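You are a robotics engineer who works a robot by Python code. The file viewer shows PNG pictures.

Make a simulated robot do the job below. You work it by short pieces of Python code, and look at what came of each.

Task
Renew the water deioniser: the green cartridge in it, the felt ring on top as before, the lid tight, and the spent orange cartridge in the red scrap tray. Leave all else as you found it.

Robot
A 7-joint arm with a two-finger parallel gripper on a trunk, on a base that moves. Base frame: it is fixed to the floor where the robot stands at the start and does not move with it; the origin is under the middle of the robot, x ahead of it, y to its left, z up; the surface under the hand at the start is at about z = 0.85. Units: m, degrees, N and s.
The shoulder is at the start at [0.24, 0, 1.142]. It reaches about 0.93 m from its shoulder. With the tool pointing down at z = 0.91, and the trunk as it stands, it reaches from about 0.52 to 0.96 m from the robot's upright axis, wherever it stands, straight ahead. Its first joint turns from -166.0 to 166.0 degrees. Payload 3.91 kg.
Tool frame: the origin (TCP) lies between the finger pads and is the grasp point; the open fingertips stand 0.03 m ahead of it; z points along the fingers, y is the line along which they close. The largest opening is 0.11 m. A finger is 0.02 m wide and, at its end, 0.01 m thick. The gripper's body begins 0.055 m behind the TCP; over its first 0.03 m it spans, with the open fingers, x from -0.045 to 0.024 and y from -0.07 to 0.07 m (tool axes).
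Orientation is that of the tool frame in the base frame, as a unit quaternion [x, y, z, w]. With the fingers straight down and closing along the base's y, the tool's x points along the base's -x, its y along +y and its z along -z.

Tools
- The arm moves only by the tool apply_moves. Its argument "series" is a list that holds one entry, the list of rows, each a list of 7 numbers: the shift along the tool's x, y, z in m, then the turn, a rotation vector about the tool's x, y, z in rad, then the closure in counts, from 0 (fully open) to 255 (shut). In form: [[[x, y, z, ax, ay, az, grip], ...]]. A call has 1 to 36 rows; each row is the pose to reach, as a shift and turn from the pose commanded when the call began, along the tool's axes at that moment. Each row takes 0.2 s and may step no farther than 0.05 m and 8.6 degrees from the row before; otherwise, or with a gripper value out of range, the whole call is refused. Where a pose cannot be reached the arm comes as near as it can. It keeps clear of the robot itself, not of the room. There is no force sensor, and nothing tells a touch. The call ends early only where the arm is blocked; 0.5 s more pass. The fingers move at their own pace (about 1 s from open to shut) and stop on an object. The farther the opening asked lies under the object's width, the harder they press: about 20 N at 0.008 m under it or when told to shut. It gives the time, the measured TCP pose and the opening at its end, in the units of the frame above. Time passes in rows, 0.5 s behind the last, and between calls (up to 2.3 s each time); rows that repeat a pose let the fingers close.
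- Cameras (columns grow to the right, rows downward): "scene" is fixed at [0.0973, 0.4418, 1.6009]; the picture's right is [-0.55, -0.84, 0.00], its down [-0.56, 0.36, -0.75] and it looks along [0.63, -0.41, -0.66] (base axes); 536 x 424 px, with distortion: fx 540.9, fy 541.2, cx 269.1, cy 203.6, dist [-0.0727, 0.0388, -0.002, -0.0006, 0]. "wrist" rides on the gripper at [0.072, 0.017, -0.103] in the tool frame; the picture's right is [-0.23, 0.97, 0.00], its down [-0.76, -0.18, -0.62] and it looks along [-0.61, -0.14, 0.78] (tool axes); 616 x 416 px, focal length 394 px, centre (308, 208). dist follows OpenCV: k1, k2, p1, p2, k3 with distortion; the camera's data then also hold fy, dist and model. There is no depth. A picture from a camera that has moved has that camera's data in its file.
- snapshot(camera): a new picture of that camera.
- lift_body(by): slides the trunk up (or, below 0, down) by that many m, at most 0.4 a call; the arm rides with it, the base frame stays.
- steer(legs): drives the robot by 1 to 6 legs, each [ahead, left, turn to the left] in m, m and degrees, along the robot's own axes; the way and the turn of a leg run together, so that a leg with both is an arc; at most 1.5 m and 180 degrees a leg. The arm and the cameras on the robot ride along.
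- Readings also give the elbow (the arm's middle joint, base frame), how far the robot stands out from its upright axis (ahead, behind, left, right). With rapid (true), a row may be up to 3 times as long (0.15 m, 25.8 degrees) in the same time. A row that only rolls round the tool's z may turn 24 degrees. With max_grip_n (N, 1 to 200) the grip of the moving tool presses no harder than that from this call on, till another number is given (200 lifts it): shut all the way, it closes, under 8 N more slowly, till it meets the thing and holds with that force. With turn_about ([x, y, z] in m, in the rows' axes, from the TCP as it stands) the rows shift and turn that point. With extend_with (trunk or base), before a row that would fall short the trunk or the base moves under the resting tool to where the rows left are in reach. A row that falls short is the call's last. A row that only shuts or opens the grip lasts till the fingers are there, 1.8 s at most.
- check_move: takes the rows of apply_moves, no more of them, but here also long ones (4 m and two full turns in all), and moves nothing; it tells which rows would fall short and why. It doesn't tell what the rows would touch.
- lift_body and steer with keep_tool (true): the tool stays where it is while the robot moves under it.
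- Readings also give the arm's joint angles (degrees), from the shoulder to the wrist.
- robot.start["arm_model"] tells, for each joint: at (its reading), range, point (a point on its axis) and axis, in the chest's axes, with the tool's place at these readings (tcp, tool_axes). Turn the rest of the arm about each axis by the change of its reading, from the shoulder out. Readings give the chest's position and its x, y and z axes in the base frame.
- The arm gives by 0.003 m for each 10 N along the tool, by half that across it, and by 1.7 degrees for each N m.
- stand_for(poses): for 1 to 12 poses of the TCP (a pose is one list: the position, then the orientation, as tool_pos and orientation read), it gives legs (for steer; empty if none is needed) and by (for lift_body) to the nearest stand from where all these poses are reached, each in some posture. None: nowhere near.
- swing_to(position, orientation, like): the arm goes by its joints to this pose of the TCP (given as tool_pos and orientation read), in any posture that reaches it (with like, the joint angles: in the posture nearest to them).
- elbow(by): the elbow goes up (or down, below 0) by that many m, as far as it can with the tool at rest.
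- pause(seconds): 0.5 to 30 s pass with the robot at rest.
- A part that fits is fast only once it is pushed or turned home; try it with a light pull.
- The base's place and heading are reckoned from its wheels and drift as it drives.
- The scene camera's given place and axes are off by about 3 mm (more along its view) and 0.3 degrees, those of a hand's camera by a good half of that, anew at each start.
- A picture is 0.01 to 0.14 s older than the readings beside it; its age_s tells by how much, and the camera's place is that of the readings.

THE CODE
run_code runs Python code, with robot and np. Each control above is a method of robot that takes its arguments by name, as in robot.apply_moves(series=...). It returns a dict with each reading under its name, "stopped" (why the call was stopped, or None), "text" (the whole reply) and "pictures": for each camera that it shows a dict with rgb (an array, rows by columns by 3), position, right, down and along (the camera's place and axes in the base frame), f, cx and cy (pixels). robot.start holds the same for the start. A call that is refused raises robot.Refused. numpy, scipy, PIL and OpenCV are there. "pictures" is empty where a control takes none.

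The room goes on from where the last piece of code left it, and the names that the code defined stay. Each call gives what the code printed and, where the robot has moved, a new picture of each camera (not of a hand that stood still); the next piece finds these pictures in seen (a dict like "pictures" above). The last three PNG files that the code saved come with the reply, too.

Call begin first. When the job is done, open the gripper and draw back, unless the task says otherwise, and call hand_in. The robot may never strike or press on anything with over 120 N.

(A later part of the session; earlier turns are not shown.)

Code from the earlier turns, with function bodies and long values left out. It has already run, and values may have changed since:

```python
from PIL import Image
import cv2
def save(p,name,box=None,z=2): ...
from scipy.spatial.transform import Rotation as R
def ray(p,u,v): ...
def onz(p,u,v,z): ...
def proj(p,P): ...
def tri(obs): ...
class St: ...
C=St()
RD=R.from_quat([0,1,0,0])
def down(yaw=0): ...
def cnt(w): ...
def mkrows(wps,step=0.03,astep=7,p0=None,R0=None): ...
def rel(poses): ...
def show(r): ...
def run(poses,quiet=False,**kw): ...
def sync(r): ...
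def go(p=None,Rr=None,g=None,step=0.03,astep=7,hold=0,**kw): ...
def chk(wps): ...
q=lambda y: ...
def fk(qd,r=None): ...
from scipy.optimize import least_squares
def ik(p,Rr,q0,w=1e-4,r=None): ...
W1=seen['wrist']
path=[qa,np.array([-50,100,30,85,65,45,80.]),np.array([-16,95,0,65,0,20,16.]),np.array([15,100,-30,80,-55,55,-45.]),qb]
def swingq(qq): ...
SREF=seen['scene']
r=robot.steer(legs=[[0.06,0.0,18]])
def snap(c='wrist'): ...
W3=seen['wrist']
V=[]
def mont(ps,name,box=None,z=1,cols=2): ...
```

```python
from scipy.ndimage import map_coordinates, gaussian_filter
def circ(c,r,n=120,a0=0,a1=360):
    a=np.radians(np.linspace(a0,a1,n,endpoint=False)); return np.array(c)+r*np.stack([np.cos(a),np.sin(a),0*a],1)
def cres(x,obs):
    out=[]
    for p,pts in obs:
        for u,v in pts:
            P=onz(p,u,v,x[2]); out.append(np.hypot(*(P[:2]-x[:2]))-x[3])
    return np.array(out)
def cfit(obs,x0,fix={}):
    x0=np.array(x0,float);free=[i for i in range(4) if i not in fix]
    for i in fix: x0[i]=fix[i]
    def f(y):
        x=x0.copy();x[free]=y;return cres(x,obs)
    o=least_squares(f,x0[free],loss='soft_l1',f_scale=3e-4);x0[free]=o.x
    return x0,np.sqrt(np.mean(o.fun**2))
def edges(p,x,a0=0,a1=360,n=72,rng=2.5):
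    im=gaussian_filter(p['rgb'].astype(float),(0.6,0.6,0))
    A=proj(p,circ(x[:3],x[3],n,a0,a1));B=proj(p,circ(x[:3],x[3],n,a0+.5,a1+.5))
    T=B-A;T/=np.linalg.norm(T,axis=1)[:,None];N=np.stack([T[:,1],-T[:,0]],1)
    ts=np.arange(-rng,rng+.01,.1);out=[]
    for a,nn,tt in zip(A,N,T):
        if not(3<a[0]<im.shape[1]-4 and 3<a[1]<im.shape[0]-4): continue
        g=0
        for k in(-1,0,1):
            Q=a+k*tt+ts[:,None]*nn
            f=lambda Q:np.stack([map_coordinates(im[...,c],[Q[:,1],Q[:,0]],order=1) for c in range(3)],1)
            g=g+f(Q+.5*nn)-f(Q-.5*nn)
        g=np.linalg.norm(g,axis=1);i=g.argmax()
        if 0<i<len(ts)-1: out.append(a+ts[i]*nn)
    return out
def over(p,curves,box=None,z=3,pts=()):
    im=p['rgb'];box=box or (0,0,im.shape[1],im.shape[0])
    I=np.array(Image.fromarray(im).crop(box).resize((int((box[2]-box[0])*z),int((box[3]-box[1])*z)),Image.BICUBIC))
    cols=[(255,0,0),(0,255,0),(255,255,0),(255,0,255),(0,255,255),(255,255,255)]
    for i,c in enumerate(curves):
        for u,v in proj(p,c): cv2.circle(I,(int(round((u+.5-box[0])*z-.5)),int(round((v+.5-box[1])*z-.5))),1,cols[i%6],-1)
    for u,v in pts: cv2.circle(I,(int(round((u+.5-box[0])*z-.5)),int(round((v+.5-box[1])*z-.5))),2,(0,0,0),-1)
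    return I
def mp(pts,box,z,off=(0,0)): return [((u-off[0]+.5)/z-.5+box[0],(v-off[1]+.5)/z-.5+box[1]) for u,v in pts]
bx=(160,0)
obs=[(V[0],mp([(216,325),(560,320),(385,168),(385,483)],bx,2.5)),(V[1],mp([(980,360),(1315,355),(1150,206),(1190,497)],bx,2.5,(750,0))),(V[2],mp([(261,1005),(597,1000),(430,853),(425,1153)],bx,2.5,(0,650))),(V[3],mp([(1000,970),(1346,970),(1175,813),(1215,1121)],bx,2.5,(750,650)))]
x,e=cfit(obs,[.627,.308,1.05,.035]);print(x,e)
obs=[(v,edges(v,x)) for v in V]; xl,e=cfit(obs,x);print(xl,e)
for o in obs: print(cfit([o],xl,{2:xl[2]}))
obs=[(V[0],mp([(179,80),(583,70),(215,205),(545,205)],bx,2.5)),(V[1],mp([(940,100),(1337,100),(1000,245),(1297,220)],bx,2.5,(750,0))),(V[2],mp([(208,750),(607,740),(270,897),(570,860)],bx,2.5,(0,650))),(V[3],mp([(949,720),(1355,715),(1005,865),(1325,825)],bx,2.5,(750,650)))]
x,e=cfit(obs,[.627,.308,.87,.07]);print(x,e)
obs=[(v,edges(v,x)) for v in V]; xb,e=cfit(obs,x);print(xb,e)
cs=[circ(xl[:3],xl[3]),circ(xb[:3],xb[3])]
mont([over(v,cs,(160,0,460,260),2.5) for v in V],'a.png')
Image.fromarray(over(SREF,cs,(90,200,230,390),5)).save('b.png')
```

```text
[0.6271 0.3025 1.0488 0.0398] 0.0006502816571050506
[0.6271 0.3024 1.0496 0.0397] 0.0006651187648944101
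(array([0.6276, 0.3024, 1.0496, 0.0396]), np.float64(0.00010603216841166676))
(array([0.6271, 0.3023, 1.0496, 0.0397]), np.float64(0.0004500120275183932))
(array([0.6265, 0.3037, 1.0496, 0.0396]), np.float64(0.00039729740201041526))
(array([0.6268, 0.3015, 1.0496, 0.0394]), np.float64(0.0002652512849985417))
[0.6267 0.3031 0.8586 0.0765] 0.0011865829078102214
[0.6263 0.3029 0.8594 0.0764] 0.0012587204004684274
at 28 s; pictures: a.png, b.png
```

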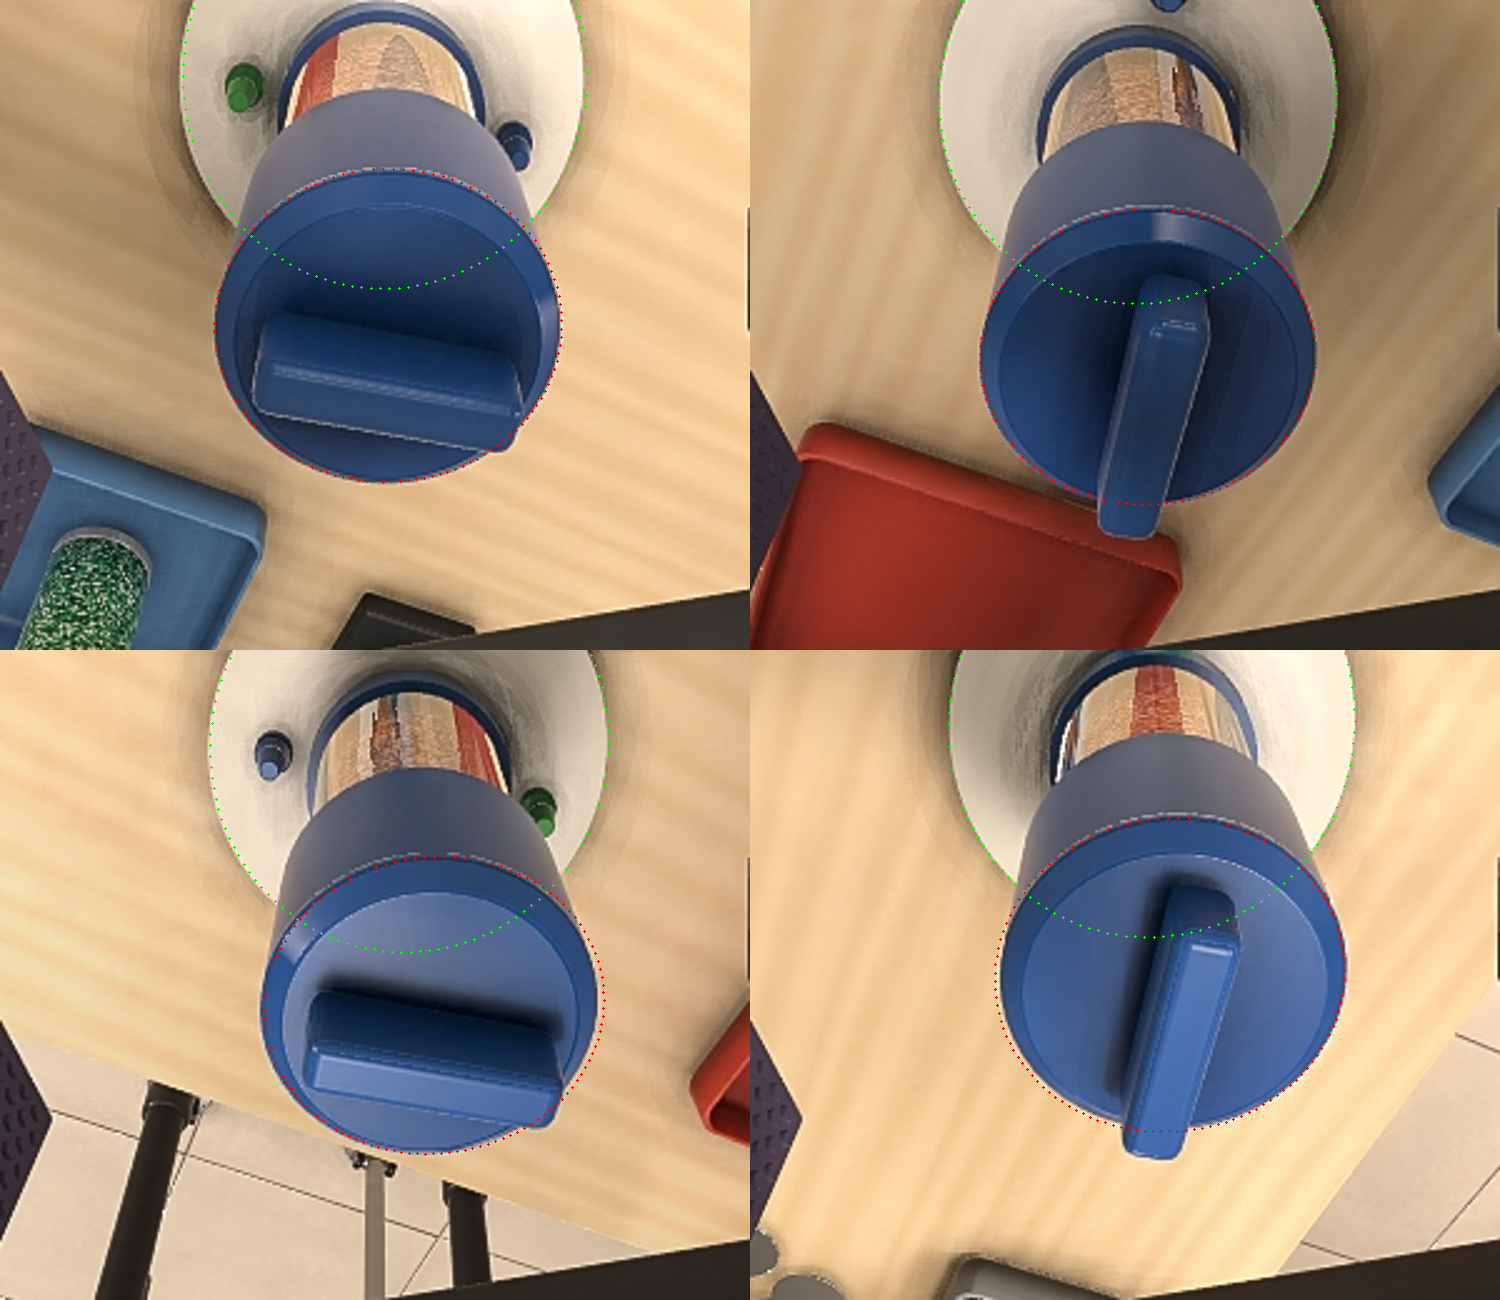

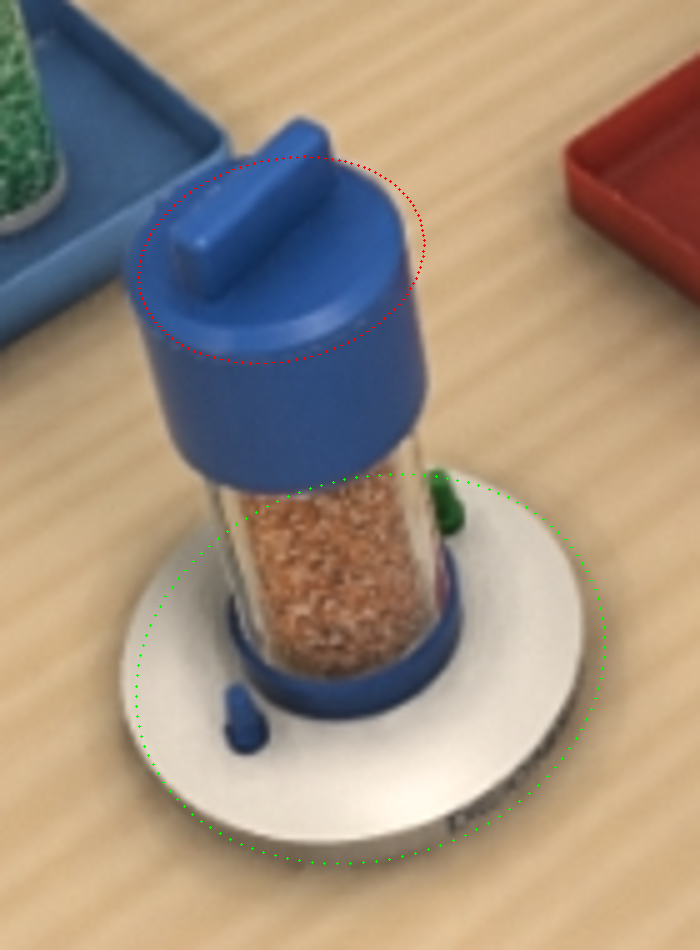

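```python
def tool2base(p,X): return np.array(p['tool_pos'])+R.from_quat(p['orientation']).apply(X)
v=V[1]
print({k:b for k,b in v.items() if k!='rgb'})
for v in V:
    Q=R.from_quat(v['orientation']); print(Q.inv().apply(v['position']-np.array(v['tool_pos'])),Q.inv().apply(v['right']),Q.inv().apply(v['along']))
v=V[1]
F=[tool2base(v,[[x,y*.0549,z] for x in(-.01,.01) for z in np.linspace(-.03,.03,31)]+[[x,y*.0549,.03] for x in np.linspace(-.01,.01,11)]) for y in(-1,1)]
mont([over(v,F,(100,130,220,290),5),over(v,F,(440,65,560,225),5)],'a.png')
g=[mp([(243,100)],bx,2.5)[0],mp([(545,826)],bx,2.5,(0,650))[0]];print(tri([(V[0],*g[0]),(V[2],*g[1])]))
g=[mp([(520,160)],bx,2.5)[0],mp([(270,771)],bx,2.5,(0,650))[0]];print(tri([(V[0],*g[0]),(V[2],*g[1])]))
A=tri([(V[0],*mp([(257,392)],bx,2.5)[0]),(V[1],*mp([(1127,531)],bx,2.5,(750,0))[0]),(V[2],*mp([(558,1102)],bx,2.5,(0,650))[0]),(V[3],*mp([(1208,950)],bx,2.5,(750,650))[0])]);print(A)
B=tri([(V[0],*mp([(514,430)],bx,2.5)[0]),(V[1],*mp([(1177,338)],bx,2.5,(750,0))[0]),(V[2],*mp([(310,1068)],bx,2.5,(0,650))[0]),(V[3],*mp([(1152,1153)],bx,2.5,(750,650))[0])]);print(B)
d=A[0]-B[0];print(np.degrees(np.arctan2(d[1],d[0])))
```

```text
{'position': array([0.5514, 0.3936, 1.2547]), 'right': array([ 0.7998,  0.6003, -0.0022]), 'down': array([ 0.4704, -0.6244,  0.6236]), 'along': array([ 0.3729, -0.4998, -0.7817]), 'f': 394.1, 'cx': 308.0, 'cy': 208.0, 'age_s': 0.119, 'tool_pos': [0.5946, 0.3333, 1.1505], 'orientation': [0.342, 0.94, -0.001, -0.001]}
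[ 0.0714  0.0171 -0.1041] [-0.2261  0.9741 -0.0009] [-0.6077 -0.1404  0.7818]
[ 0.072   0.0182 -0.1042] [-0.2271  0.9739 -0.0006] [-0.6078 -0.1413  0.7813]
[ 0.0719  0.016  -0.1045] [-0.2287  0.9734 -0.0018] [-0.6082 -0.1414  0.7811]
[ 0.0714  0.0181 -0.1025] [-0.2256  0.9743  0.0025] [-0.6063 -0.1425  0.7824]
(array([0.6484, 0.2575, 0.8923]), [array([0.2148, 0.0334]), array([ 0.1939, -0.0475])])
(array([0.605 , 0.3485, 0.894 ]), [array([0.7925, 0.0441]), array([ 0.8199, -0.1416])])
(array([0.639 , 0.2791, 1.0784]), [array([ 2.4929, -0.9375]), array([0.466 , 0.6656]), array([0.096, 2.133]), array([-2.1335, -2.2203])])
(array([0.6155, 0.326 , 1.0783]), [array([-0.8807, -0.6252]), array([-0.3227, -2.7352]), array([3.2077, 0.9055]), array([-1.6277,  2.1634])])
-63.316590288796675
at 28 s; pictures: a.png
```

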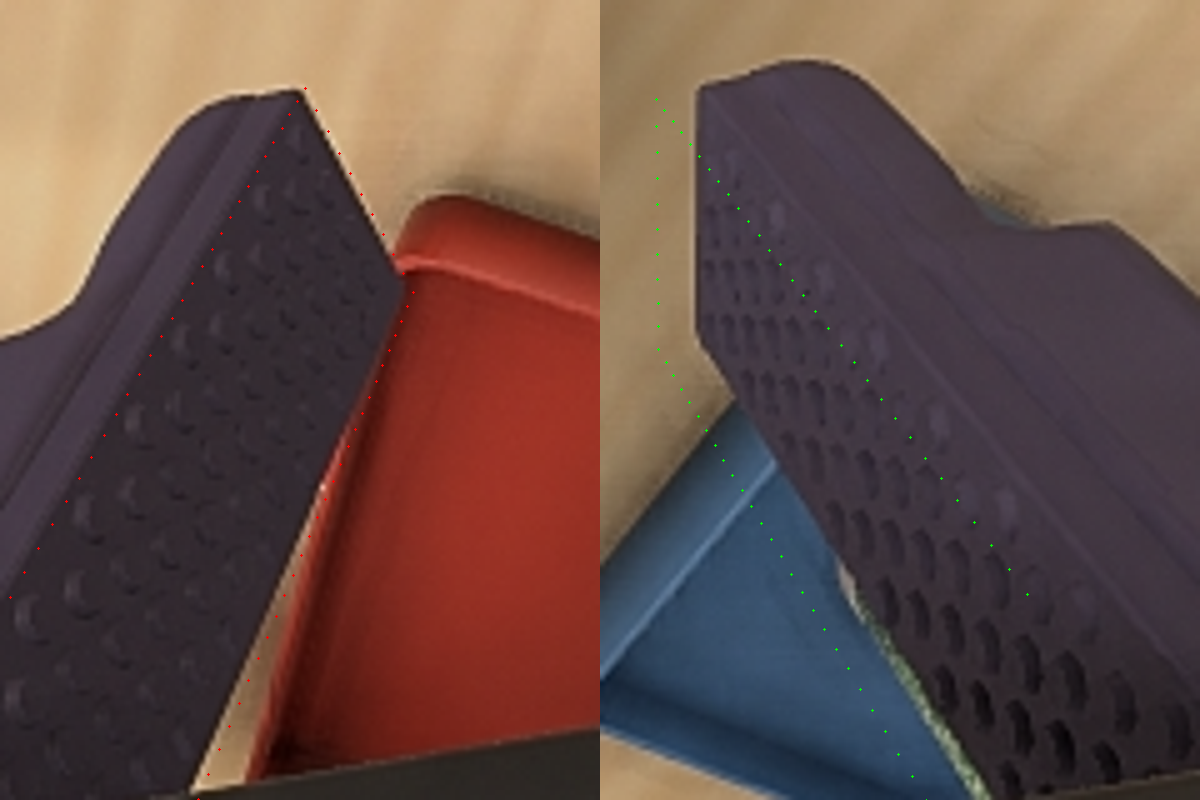

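```python
go([.66,.42,1.17],down(-220))
FG=[]
for w in (.11,.08,.05,.02,0):
    r=go(g=cnt(w),hold=4,quiet=True); p=snap(); p['w']=r['width']; FG.append(p); print(r['width'])
mont(FG,'a.png',(130,60,490,230),2,cols=2)
go(g=0,hold=3)
```

```text
t 29.3 pos [0.6618, 0.4212, 1.1708] ypr [140.3   0.1  -0.1] w 0.1098 q [26.3, 114.1, -78.1, 90.9, -65.0, 100.4, 127.3] elb [0.6154, 0.074, 1.2914] stop None
0.1098
0.0801
0.0499
0.0201
0.0
t 38.9 pos [0.6618, 0.4207, 1.1709] ypr [139.8   0.2   0.2] w 0.1095 q [26.5, 114.2, -78.1, 91.1, -65.0, 100.2, 127.8] elb [0.6161, 0.0718, 1.2957] stop None
at 39 s; pictures: scene, wrist, a.png
```

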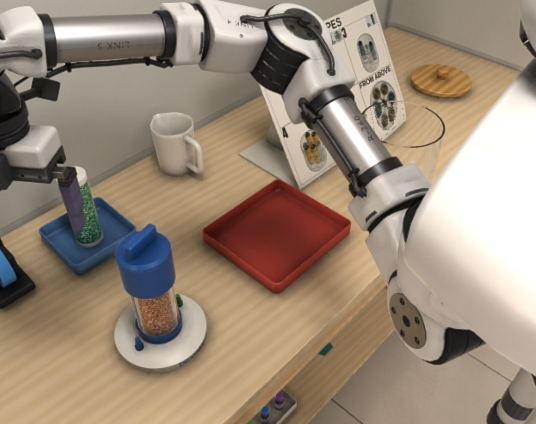

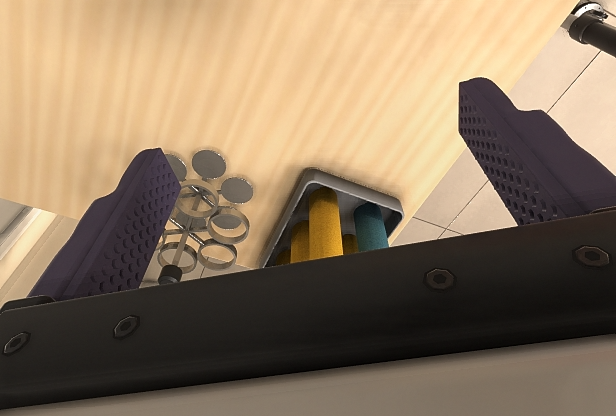

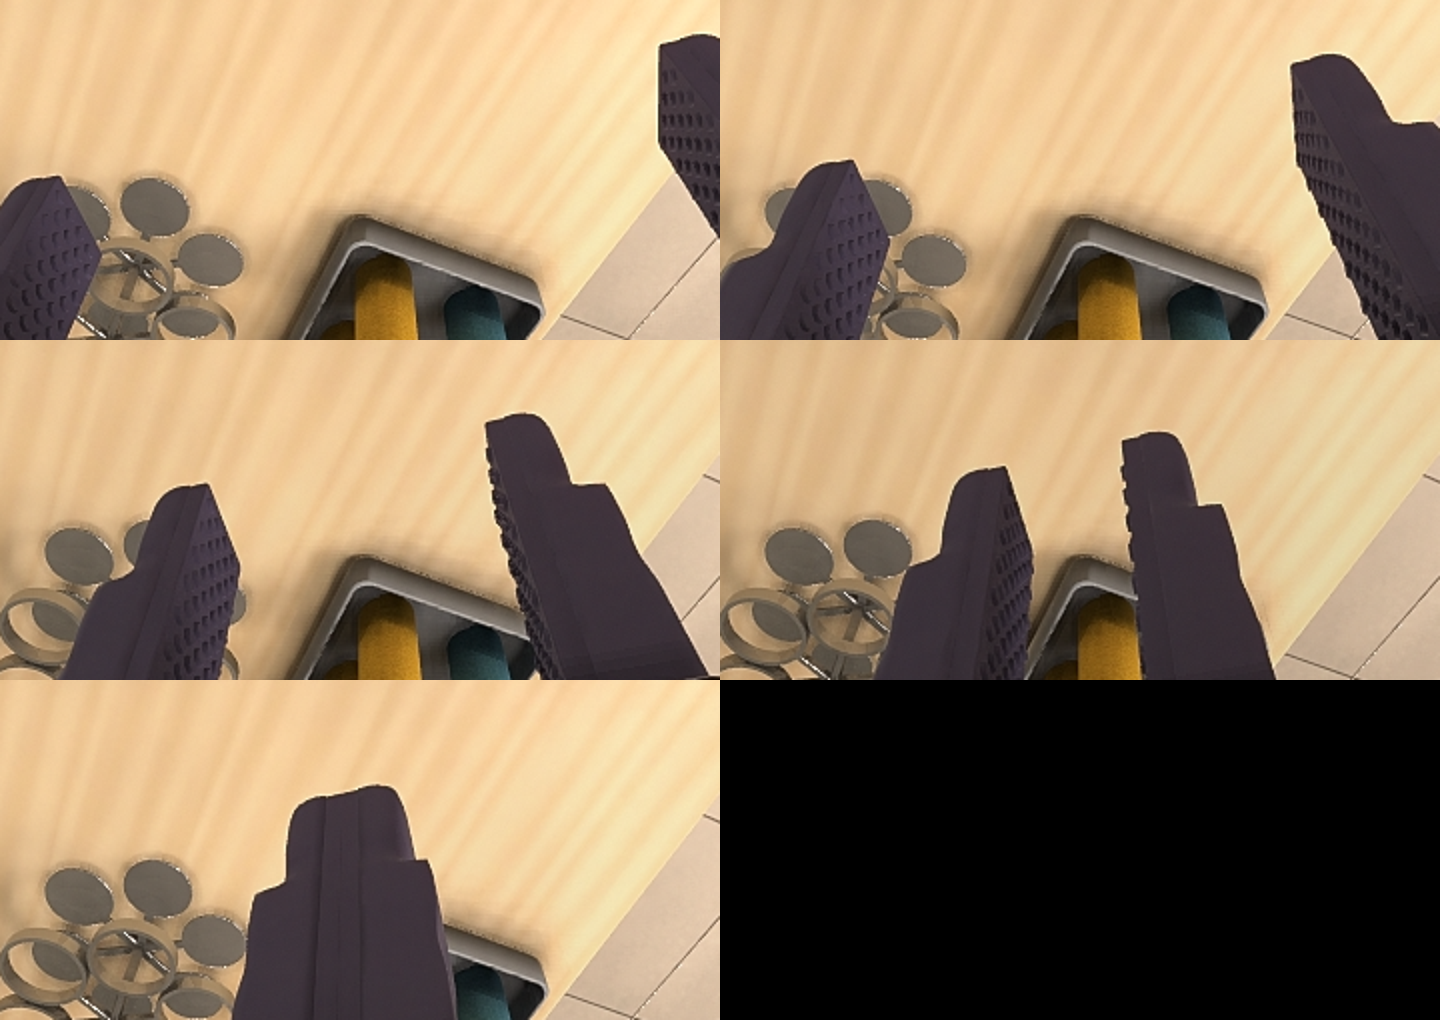

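```python
CP=np.array([.0717,.0173,-.1038]); CA=np.array([-.6075,-.1414,.7816]); CRt=np.array([-.2270,.9739,0.]); CA/=np.linalg.norm(CA); CRt-=CA*(CRt@CA); CRt/=np.linalg.norm(CRt); CD=np.cross(CA,CRt)
def lookpose(T,dist,yaw,pitch,uv=(308,115)):
    Q=R.from_euler('z',yaw,degrees=True)*R.from_euler('y',pitch,degrees=True)*RD
    d=CA+CRt*(uv[0]-308)/394.1+CD*(uv[1]-208)/394.1; d/=np.linalg.norm(d)
    return np.array(T)-Q.apply(CP+d*dist),Q
T=[.627,.3025,.99]
L=[lookpose(T,.33,-140,20),lookpose(T,.33,-70,-25),lookpose(T,.33,-20,20),lookpose(T,.36,20,0),lookpose(T,.33,-110,-25)]
for p,Q in L: print(p)
chk(L)
```

```text
[0.6328 0.2882 1.1953]
[0.5923 0.4407 1.1385]
[0.6365 0.3147 1.1953]
[0.5475 0.2923 1.2116]
[0.6893 0.4307 1.1385]
would fall short: row 3, 4, 5 (row 3: joint 2, 7 at its end (1 is at the shoulder); short by 0.048 m and 104.0 degrees; another posture of the arm reaches the last pose; with extend_with the robot looks for a place from which the rows are in reach)
at 39 s; pictures: scene, wrist
```

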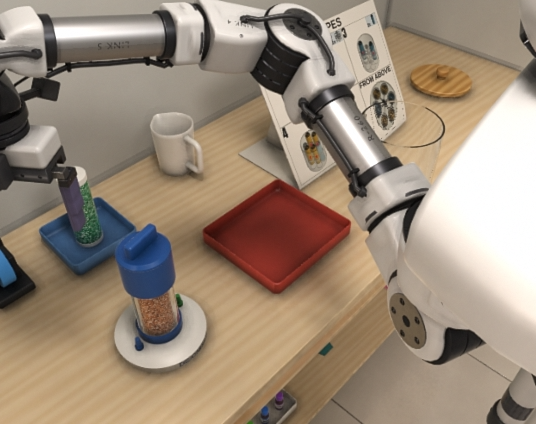

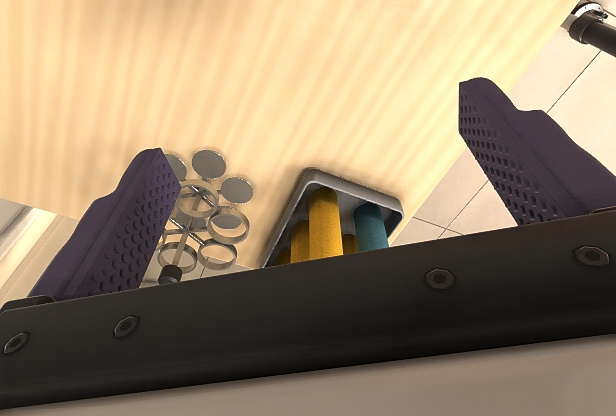

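```python
def rel(poses):
    out=[];prev=np.zeros(3)
    for p,Rr,g in poses:
        rv=(C.R.inv()*Rr).as_rotvec();n=np.linalg.norm(rv)
        if n>1e-6:
            c=[rv*(1+2*np.pi*k/n) for k in(-1,0,1)]; rv=min(c,key=lambda a:np.linalg.norm(a-prev))
        prev=rv
        out.append(list(map(float,C.R.inv().apply(p-C.p)))+list(map(float,rv))+[int(g)])
    return out
L=[lookpose(T,.33,-160,20),lookpose(T,.33,-110,-25),lookpose(T,.33,-70,-25),lookpose(T,.33,-60,20),lookpose(T,.36,20,0)]
V2=[]
for p,Q in L:
    r=go(p,Q,astep=8,hold=2); V2.append(snap())
    if r['stopped']: break
mont(V2,'a.png',(200,0,420,240),2.3,cols=3)
```

```text
t 41.2 pos [0.6287, 0.2865, 1.1924] ypr [-158.7  -18.6    7. ] w 0.1095 q [51.7, 107.4, -57.2, 122.4, -76.7, 101.5, 74.0] elb [0.5848, -0.076, 1.2689] stop None
t 43.8 pos [0.6896, 0.4318, 1.1369] ypr [-108.1    8.4  -23.7] w 0.1095 q [8.5, 117.1, -100.8, 68.4, -58.1, 115.6, 6.3] elb [0.5988, 0.171, 1.3016] stop None
t 45.4 pos [0.5922, 0.4397, 1.1363] ypr [-71.4  -8.3 -23.4] w 0.1095 q [10.6, 121.2, -92.4, 93.2, -63.9, 110.6, -12.0] elb [0.5879, 0.1588, 1.327] stop None
t 47.1 pos [0.6432, 0.3065, 1.1913] ypr [-61.5   9.9  17.7] w 0.1095 q [49.9, 101.3, -60.9, 106.7, -56.9, 97.2, -34.5] elb [0.6015, -0.0765, 1.2275] stop None
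t 49.8 pos [0.5481, 0.2928, 1.2107] ypr [19.9  0.   0.1] w 0.1095 q [43.9, 108.2, -54.6, 118.0, -55.4, 109.8, -95.5] elb [0.5979, -0.0356, 1.2748] stop None
at 50 s; pictures: scene, wrist, a.png
```

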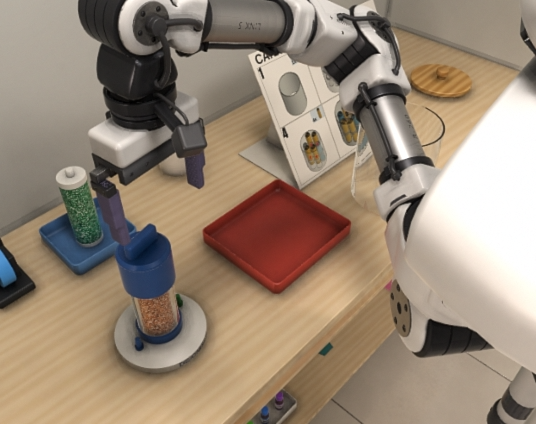

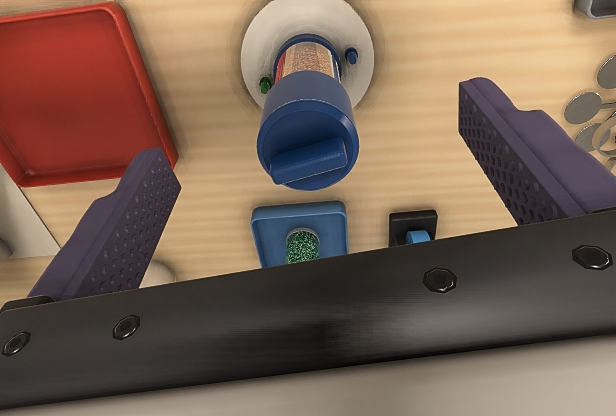

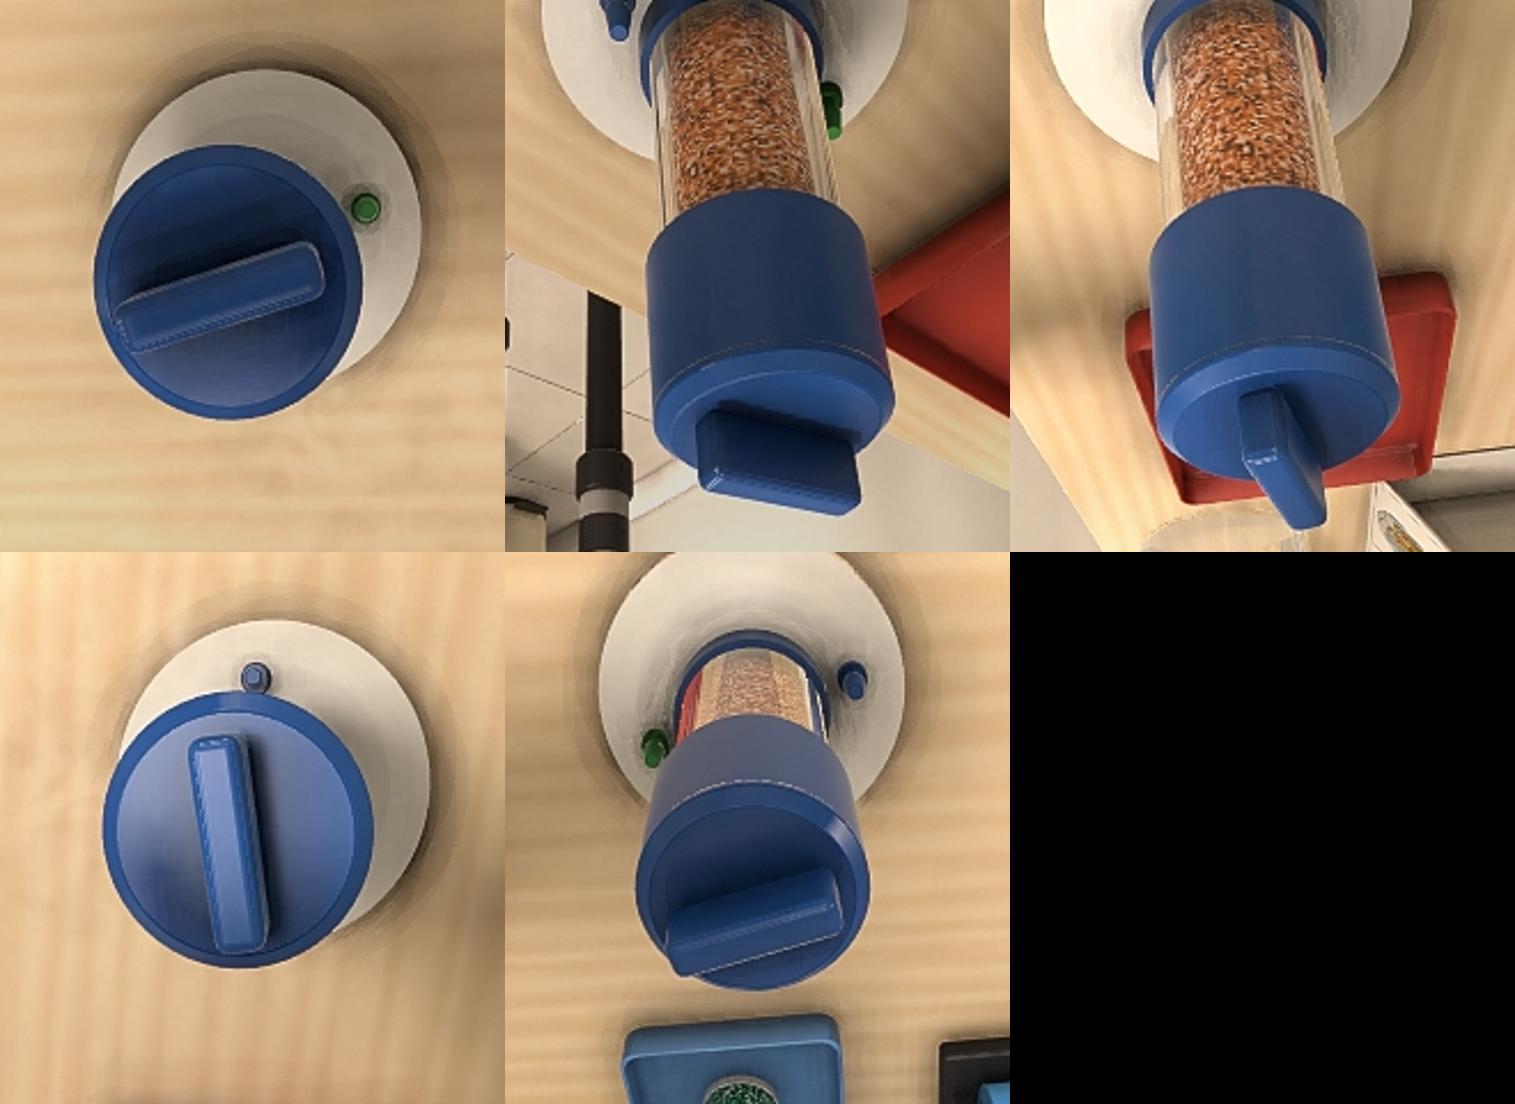

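```python
def corr(p,c,n=np.zeros(6)):
    B=np.stack([p['right'],p['down'],p['along']],1)
    q=dict(p); q['position']=p['position']+B@c[:3]+n[:3]
    B2=R.from_rotvec(n[3:]).as_matrix()@B@R.from_rotvec(c[3:6]).as_matrix()
    q['right'],q['down'],q['along']=B2.T; return q
TOOLCAM=dict(position=CP,right=CRt,down=CD,along=CA,f=394.1,cx=308.,cy=208.)
fo=[(.1098,-1,1,(61,176)),(.1098,-1,-1,(101,254)),(.1098,1,1,(660,45)),(.1098,1,-1,(659,145)),(.0801,-1,1,(132,160)),(.0801,-1,-1,(170,240)),(.0801,1,1,(571,66)),(.0801,1,-1,(578,165)),(.0499,-1,1,(207,144)),(.0499,-1,-1,(241,225)),(.0499,1,1,(486,84)),(.0201,-1,1,(285,127)),(.0201,-1,-1,(313,212)),(.0201,1,1,(402,101))]
fo=[(w,sy,sx,mp([uv],(130,60),2)[0]) for w,sy,sx,uv in fo]
VA=V+V2
b2=(200,0);cw=506;chh=552
ports=[(0,0,mp([(243,100)],bx,2.5)[0]),(2,0,mp([(545,826)],bx,2.5,(0,650))[0]),(0,1,mp([(520,160)],bx,2.5)[0]),(2,1,mp([(270,771)],bx,2.5,(0,650))[0]),
 (4,0,mp([(366,208)],b2,2.3)[0]),(5,1,mp([(619,33)],b2,2.3,(505,0))[0]),(5,0,mp([(834,133)],b2,2.3,(505,0))[0]),(7,1,mp([(254,676)],b2,2.3,(0,552))[0]),(8,1,mp([(856,692)],b2,2.3,(505,552))[0]),(8,0,mp([(652,761)],b2,2.3,(505,552))[0])]
def dist2circ(p,pts,x):
    pts=np.array(pts)
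    d=np.outer((pts[:,0]-p['cx'])/p['f'],p['right'])+np.outer((pts[:,1]-p['cy'])/p['f'],p['down'])+p['along']
    t=(x[2]-p['position'][2])/d[:,2];P=p['position']+d*t[:,None]
    rad=P[:,:2]-x[:2];rad/=np.linalg.norm(rad,axis=1)[:,None]
    P0=np.c_[x[:2]+rad*x[3],np.full(len(P),x[2])];Tn=np.c_[-rad[:,1],rad[:,0],np.zeros(len(P))]
    a=proj(p,P0);b=proj(p,P0+1e-4*Tn)-a;b/=np.linalg.norm(b,axis=1)[:,None]
    return (pts-a)[:,0]*b[:,1]-(pts-a)[:,1]*b[:,0]
X=np.r_[np.zeros(6),.627,.3025,1.0496,.0397,.862,.076,.6484,.2575,.8923,.605,.3485,.894,.03,.01,.001,np.zeros(6*len(VA))]
def cams(X): return [corr(v,X[:6],X[21+6*i:27+6*i]) for i,v in enumerate(VA)]
for it,rng in enumerate((4,3,2,1.5)):
    cs_=cams(X);E=[(edges(c,X[6:10],rng=rng),edges(c,np.r_[X[6:8],X[10:12]],rng=rng)) for c in cs_]
    def vis(c,pts):
        out=[]
        for u,v in pts:
            px=c['rgb'][int(v)-2:int(v)+3,int(u)-2:int(u)+3].astype(float).mean((0,1))
            if px[0]>px[2] and px.sum()>250:
                o,d=ray(c,u,v);ok=True
                for z in np.linspace(.9,1.05,16):
                    P=o+d*(z-o[2])/d[2]
                    if np.hypot(*(P[:2]-X[6:8]))<.042: ok=False
                if ok: out.append((u,v))
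        return out
    E=[(a,vis(c,b)) for c,(a,b) in zip(cs_,E)]
    def f(X):
        cs_=cams(X);o=[]
        for c,(a,b) in zip(cs_,E):
            o+=list(dist2circ(c,a,X[6:10]))
            if b:o+=list(dist2circ(c,b,np.r_[X[6:8],X[10:12]]))
        for i,k,uv in ports:o+=list(2*(proj(cs_[i],X[12+3*k:15+3*k])[0]-uv))
        tc=corr(TOOLCAM,X[:6])
        for w,sy,sx,uv in fo:o+=list(proj(tc,[sx*X[19],sy*(w/2+X[20]),X[18]])[0]-uv)
        pr=np.r_[X[:3]/.002,X[3:6]/.0035,(X[18]-.03)/.001,(X[19]-.01)/.001,X[20]/.002,(X[21:].reshape(-1,6)/[.0005,.0005,.0005,.002,.002,.002]).ravel()]
        o=np.array(o);o=np.sign(o)*np.sqrt(np.log1p((o/.7)**2))
        return np.r_[o,pr]
    o=least_squares(f,X,x_scale=1e-3,max_nfev=25);X=o.x
    print(X[:21],o.cost)
print(X[21:].reshape(-1,6))
tc=corr(TOOLCAM,X[:6]);print([ (proj(tc,[sx*X[19],sy*(w/2+X[20]),X[18]])[0]-uv).round(1) for w,sy,sx,uv in fo])
cs=[circ(X[6:9],X[9]),circ(np.r_[X[6:8],X[10]],X[11])]
mont([over(v,cs,(200,0,420,240),2.3) for v in cams(X)[3:]],'a.png',cols=3)
```

```text
[-0.0007  0.0012  0.0016  0.003   0.0026 -0.0005  0.6268  0.3031  1.0509
  0.0391  0.8624  0.0756  0.6488  0.2577  0.8948  0.6049  0.3484  0.8952
  0.0287  0.0094  0.0007] 151.4190018560269
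[-0.0008  0.0013  0.0016  0.0035  0.0029 -0.0007  0.6268  0.3032  1.0508
  0.0391  0.8618  0.0757  0.6489  0.2577  0.8944  0.6049  0.3484  0.8949
  0.0287  0.0094  0.0007] 135.10673472931413
[-0.0007  0.0012  0.0016  0.0033  0.0029 -0.0007  0.6268  0.3032  1.0509
  0.0391  0.862   0.0757  0.6489  0.2577  0.8946  0.6049  0.3484  0.895
  0.0287  0.0094  0.0007] 117.78126109445016
[-0.0007  0.0013  0.0015  0.003   0.0028 -0.0005  0.6268  0.3032  1.0511
  0.0391  0.8626  0.0756  0.6488  0.2578  0.8951  0.6049  0.3484  0.8955
  0.0286  0.0094  0.0007] 98.05346206969143
[[-0.0005  0.0008 -0.0004  0.0004  0.0006  0.0015]
 [ 0.0003  0.0002 -0.0008  0.0013  0.0012  0.0007]
 [ 0.0001 -0.0008 -0.0001  0.0006 -0.0009  0.0007]
 [ 0.0001  0.0009  0.0004  0.0012  0.0006 -0.0011]
 [ 0.0002  0.      0.0002 -0.0011  0.0022 -0.0004]
 [ 0.0006  0.0003 -0.0001 -0.0008 -0.002   0.002 ]
 [ 0.     -0.0002  0.      0.     -0.0002  0.    ]
 [-0.0006 -0.0014  0.0007 -0.0025  0.0018  0.0002]
 [-0.0002  0.0002 -0.      0.0008  0.0005  0.0006]]
[array([-0.9, -0.3]), array([-0.1, -0. ]), array([-0.1,  0.6]), array([-0., -1.]), array([ 0.1, -0.1]), array([-0.4,  0.2]), array([ 0.4, -0.5]), array([-0.1, -2.9]), array([ 0.8, -0.4]), array([-0.3,  0.6]), array([-0.5, -0.1]), array([ 0.5, -0.2]), array([-0.2, -0.1]), array([-0. ,  0.3])]
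at 50 s; pictures: a.png
```

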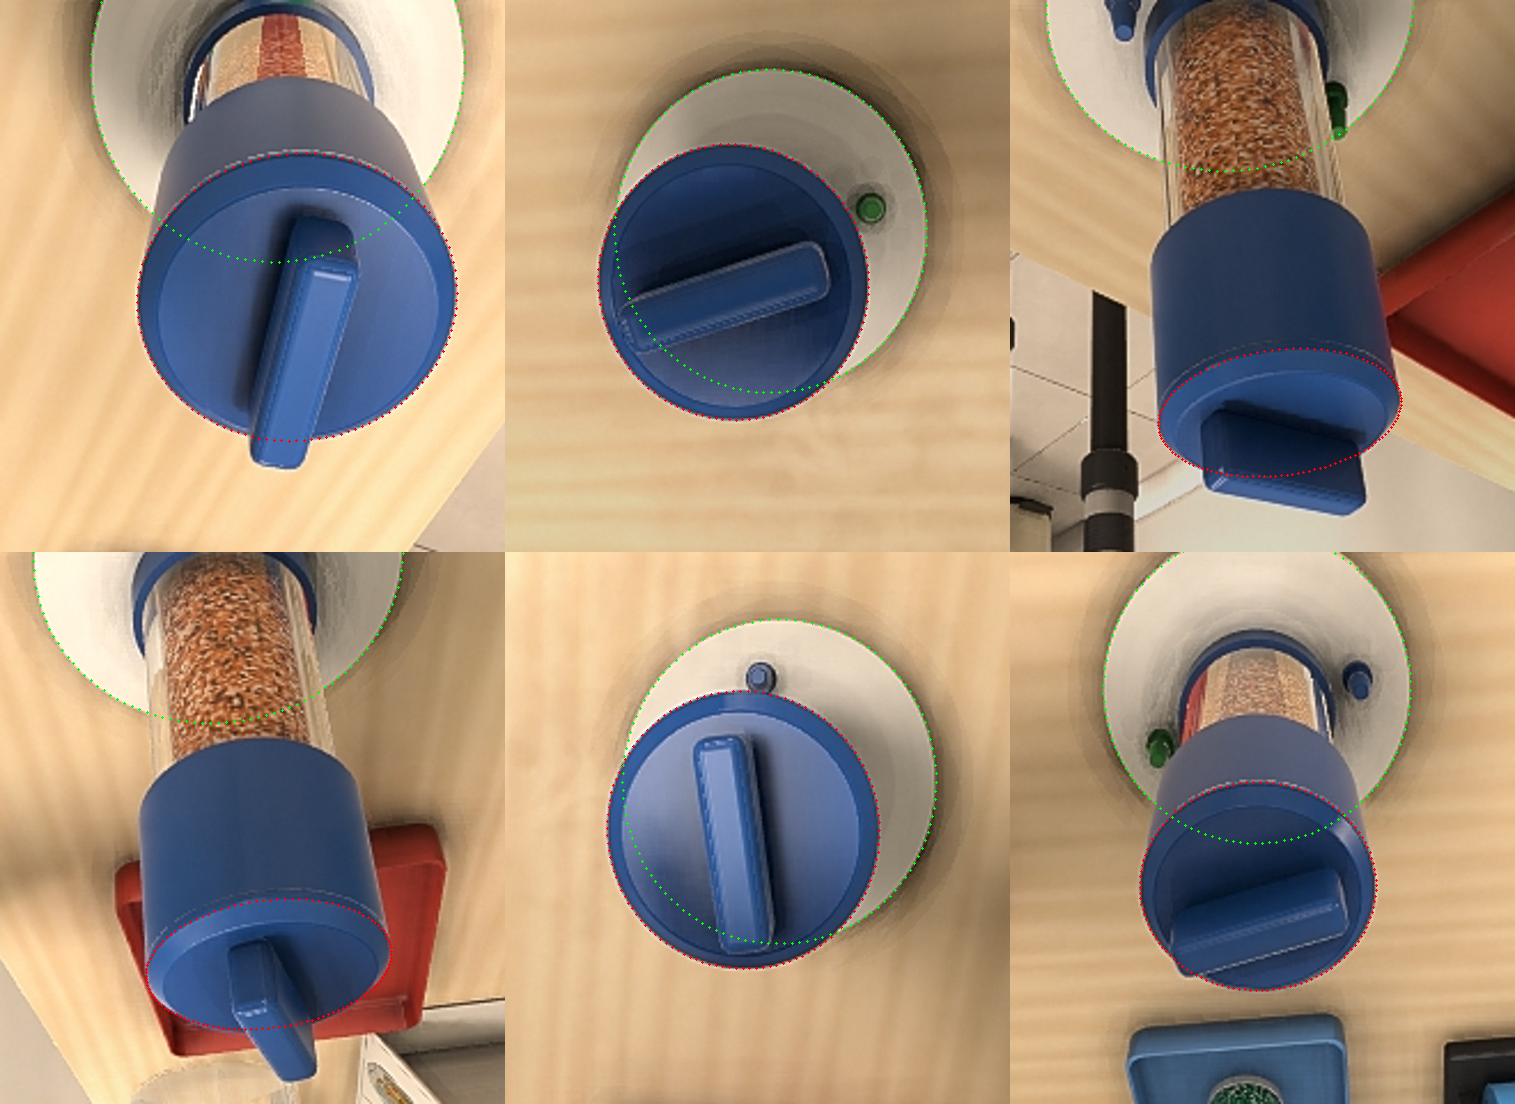

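```python
CAL=X[:6].copy();AX=X[6:8].copy();XB=X.copy();VC=cams(X);TC=corr(TOOLCAM,CAL)
def wsnap(): return corr(snap('wrist'),CAL)
def zfromedge(p,u,v,r,z0,c=None):
    c=AX if c is None else c
    return least_squares(lambda z:dist2circ(p,[(u,v)],np.r_[c,z[0],r]),[z0]).x[0]
print('lid bottom',zfromedge(VC[5],*mp([(760,188)],b2,2.3,(505,0))[0],.0392,.99),zfromedge(VC[6],*mp([(1255,186)],b2,2.3,(1010,0))[0],.0392,.99))
# scene camera correction
sb=(90,200);sp=[(mp([(128,275),(404,235),(250,358),(350,165)],sb,5),XB[6:10]),(mp([(121,680),(583,620),(330,843),(500,485),(180,555),(480,790)],sb,5),np.r_[AX,XB[10:12]])]
def fs(c):
    q=corr(SREF,np.r_[c,0,0,0]);o=[]
    for pts,x in sp:
        A=proj(q,circ(x[:3],x[3],1440))
        o+=[np.linalg.norm(A-p,axis=1).min() for p in pts]
    o+=list(proj(q,XB[15:18])[0]-mp([(235,692)],sb,5)[0])+list(proj(q,XB[12:15])[0]-mp([(440,476)],sb,5)[0])
    return np.r_[o,c/.01]
o=least_squares(fs,np.array([.002,.002,0]),diff_step=None,x_scale=1e-3);SCAL=np.r_[o.x,0,0,0];print(o.x,o.fun)
def ssnap(): return corr(snap('scene'),SCAL)
go(np.r_[AX,1.14],down(-100),astep=8)
go(np.r_[AX,1.14],down(-230),astep=8)
go(np.r_[AX,1.035],step=.015,hold=2)
```

```text
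lid bottom 0.9895771197138475 0.9894062450631878
[ 0.0062  0.0006 -0.0099] [ 0.4522  0.147   1.1162  0.1398  0.6633  0.224   0.1062  0.9801  0.7818
  1.045   0.6731  0.2214 -0.3003  0.1537  0.6207  0.0635 -0.9893]
t 53.2 pos [0.6251, 0.3025, 1.1395] ypr [-99.8   0.5  -0.1] w 0.1095 q [48.4, 112.9, -72.4, 113.7, -61.4, 95.8, 8.3] elb [0.5903, -0.0505, 1.2952] stop None
t 57.0 pos [0.6267, 0.3043, 1.1385] ypr [129.9   0.   -0.1] w 0.1095 q [48.4, 112.8, -72.2, 113.8, -61.8, 95.8, 138.6] elb [0.5859, -0.0502, 1.2928] stop None
t 59.0 pos [0.6275, 0.3042, 1.0345] ypr [130.2   0.1   0. ] w 0.1095 q [47.9, 106.7, -83.4, 120.7, -72.2, 87.1, 141.3] elb [0.6021, -0.058, 1.2483] stop None
at 59 s; pictures: scene, wrist
```

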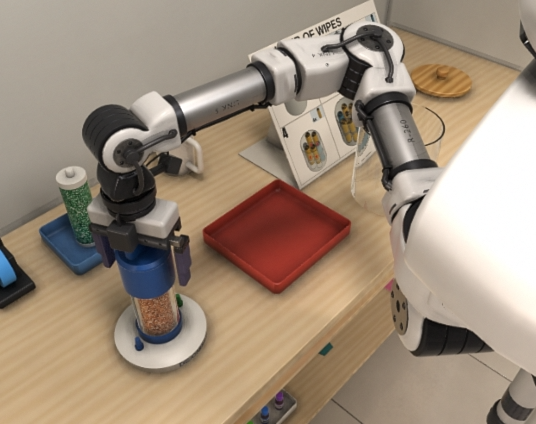

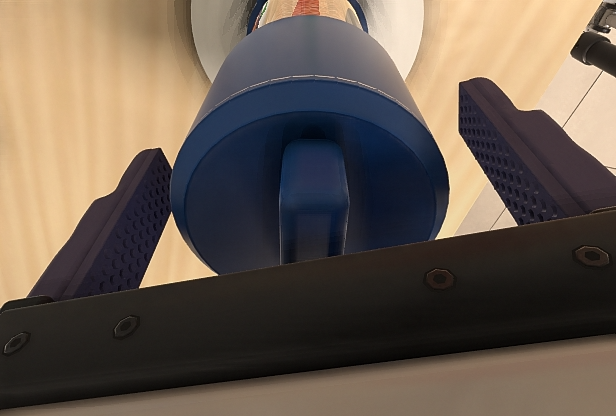

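```python
def tcam(p):
    q=dict(TC);q['rgb']=p['rgb'];return q
def fit1(p,x0,free=(0,1,2),rngs=(5,3,1.5),a0=0,a1=360,mask=None):
    x=np.array(x0,float);free=list(free)
    for rng in rngs:
        pts=edges(p,x,a0,a1,n=120,rng=rng)
        if mask: pts=[q for q in pts if mask(*q)]
        def f(y):
            z=x.copy();z[free]=y;return dist2circ(p,pts,z)
        o=least_squares(f,x[free],loss='cauchy',f_scale=.5,x_scale=1e-3);x[free]=o.x
    return x,np.median(np.abs(o.fun)),len(pts)
nb=lambda u,v: v<305-(u*94/616)-6
p=tcam(seen['wrist']);x,e,n=fit1(p,[0,0,-.016,.0391],mask=nb);print(x,e,n)
I1=over(p,[circ(x[:3],x[3])],(130,0,490,290),2)
r=go(g=255,hold=5)
p=tcam(snap());x,e,n=fit1(p,x,mask=nb);print(x,e,n)
mont([I1,over(p,[circ(x[:3],x[3])],(130,0,490,290),2)],'a.png')
```

```text
[ 0.0003  0.0006 -0.0161  0.0391] 0.1644875873795693 75
t 61.0 pos [0.6262, 0.3042, 1.0362] ypr [130.2   0.2  -0.3] w 0.077 q [47.9, 106.7, -83.5, 120.8, -72.2, 87.1, 141.3] elb [0.6021, -0.058, 1.2483] stop None
[ 0.0003 -0.0002 -0.0164  0.0391] 0.22727412005830444 71
at 61 s; pictures: scene, wrist, a.png
```

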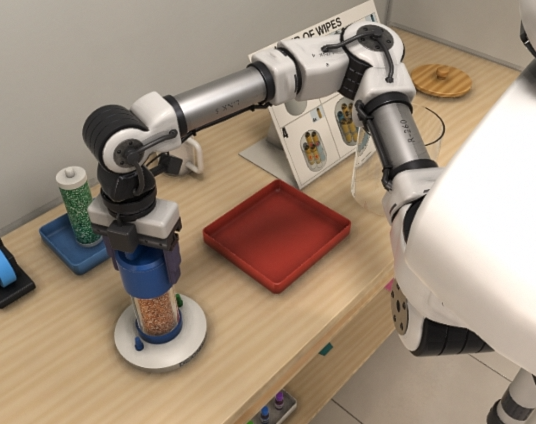

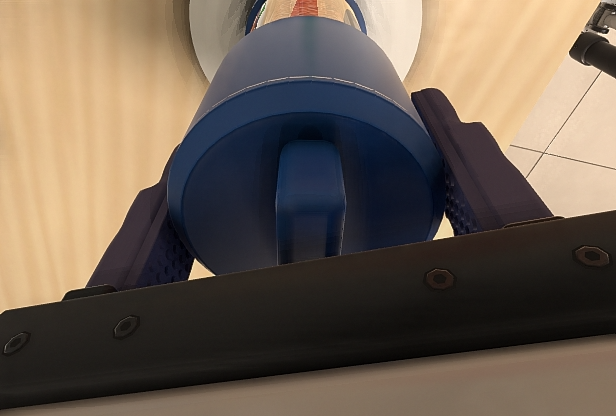

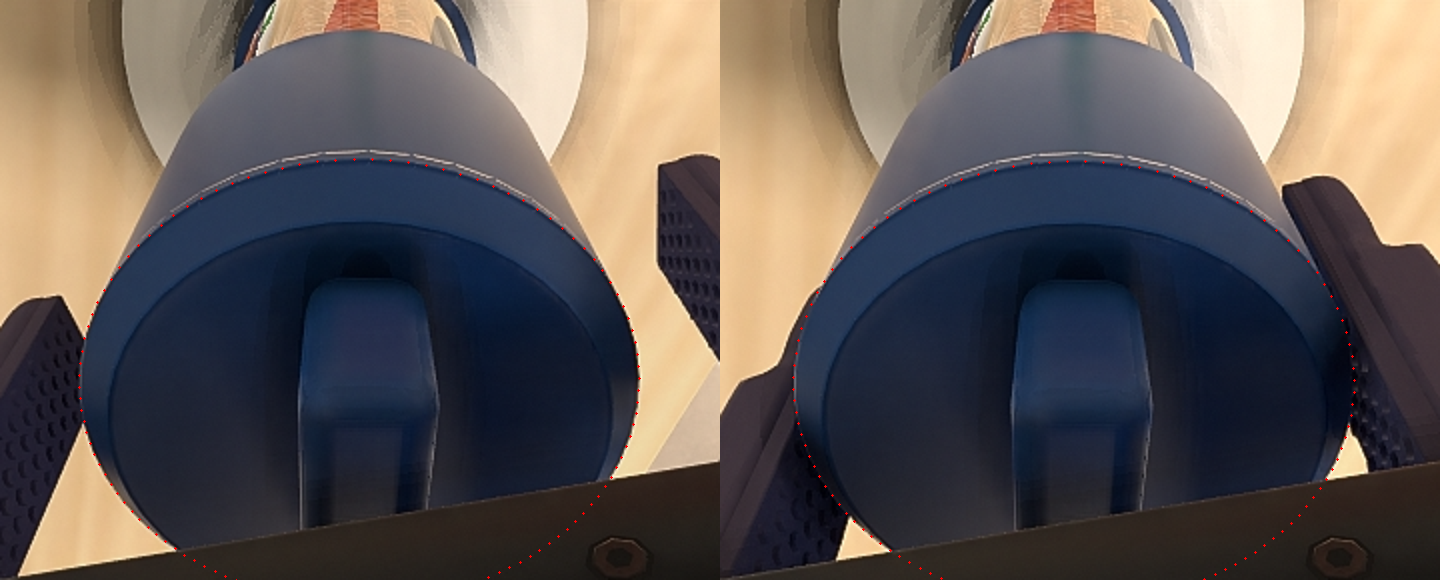

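```python
Sa=snap('scene');Wa=snap()
go(np.r_[AX,1.0354],down(-200),astep=3,hold=1)
Sb=snap('scene');Wb=snap()
mont([Sa,Sb],'a.png',(90,200,230,390),4.5)
mont([Wa,Wb],'b.png',(130,0,490,290),2)
```

```text
t 63.5 pos [0.6259, 0.3038, 1.0365] ypr [160.1   0.   -0.2] w 0.077 q [47.4, 103.3, -81.4, 120.8, -74.1, 90.6, 112.5] elb [0.6102, -0.0569, 1.2266] stop None
at 63 s; pictures: scene, wrist, a.png, b.png
```

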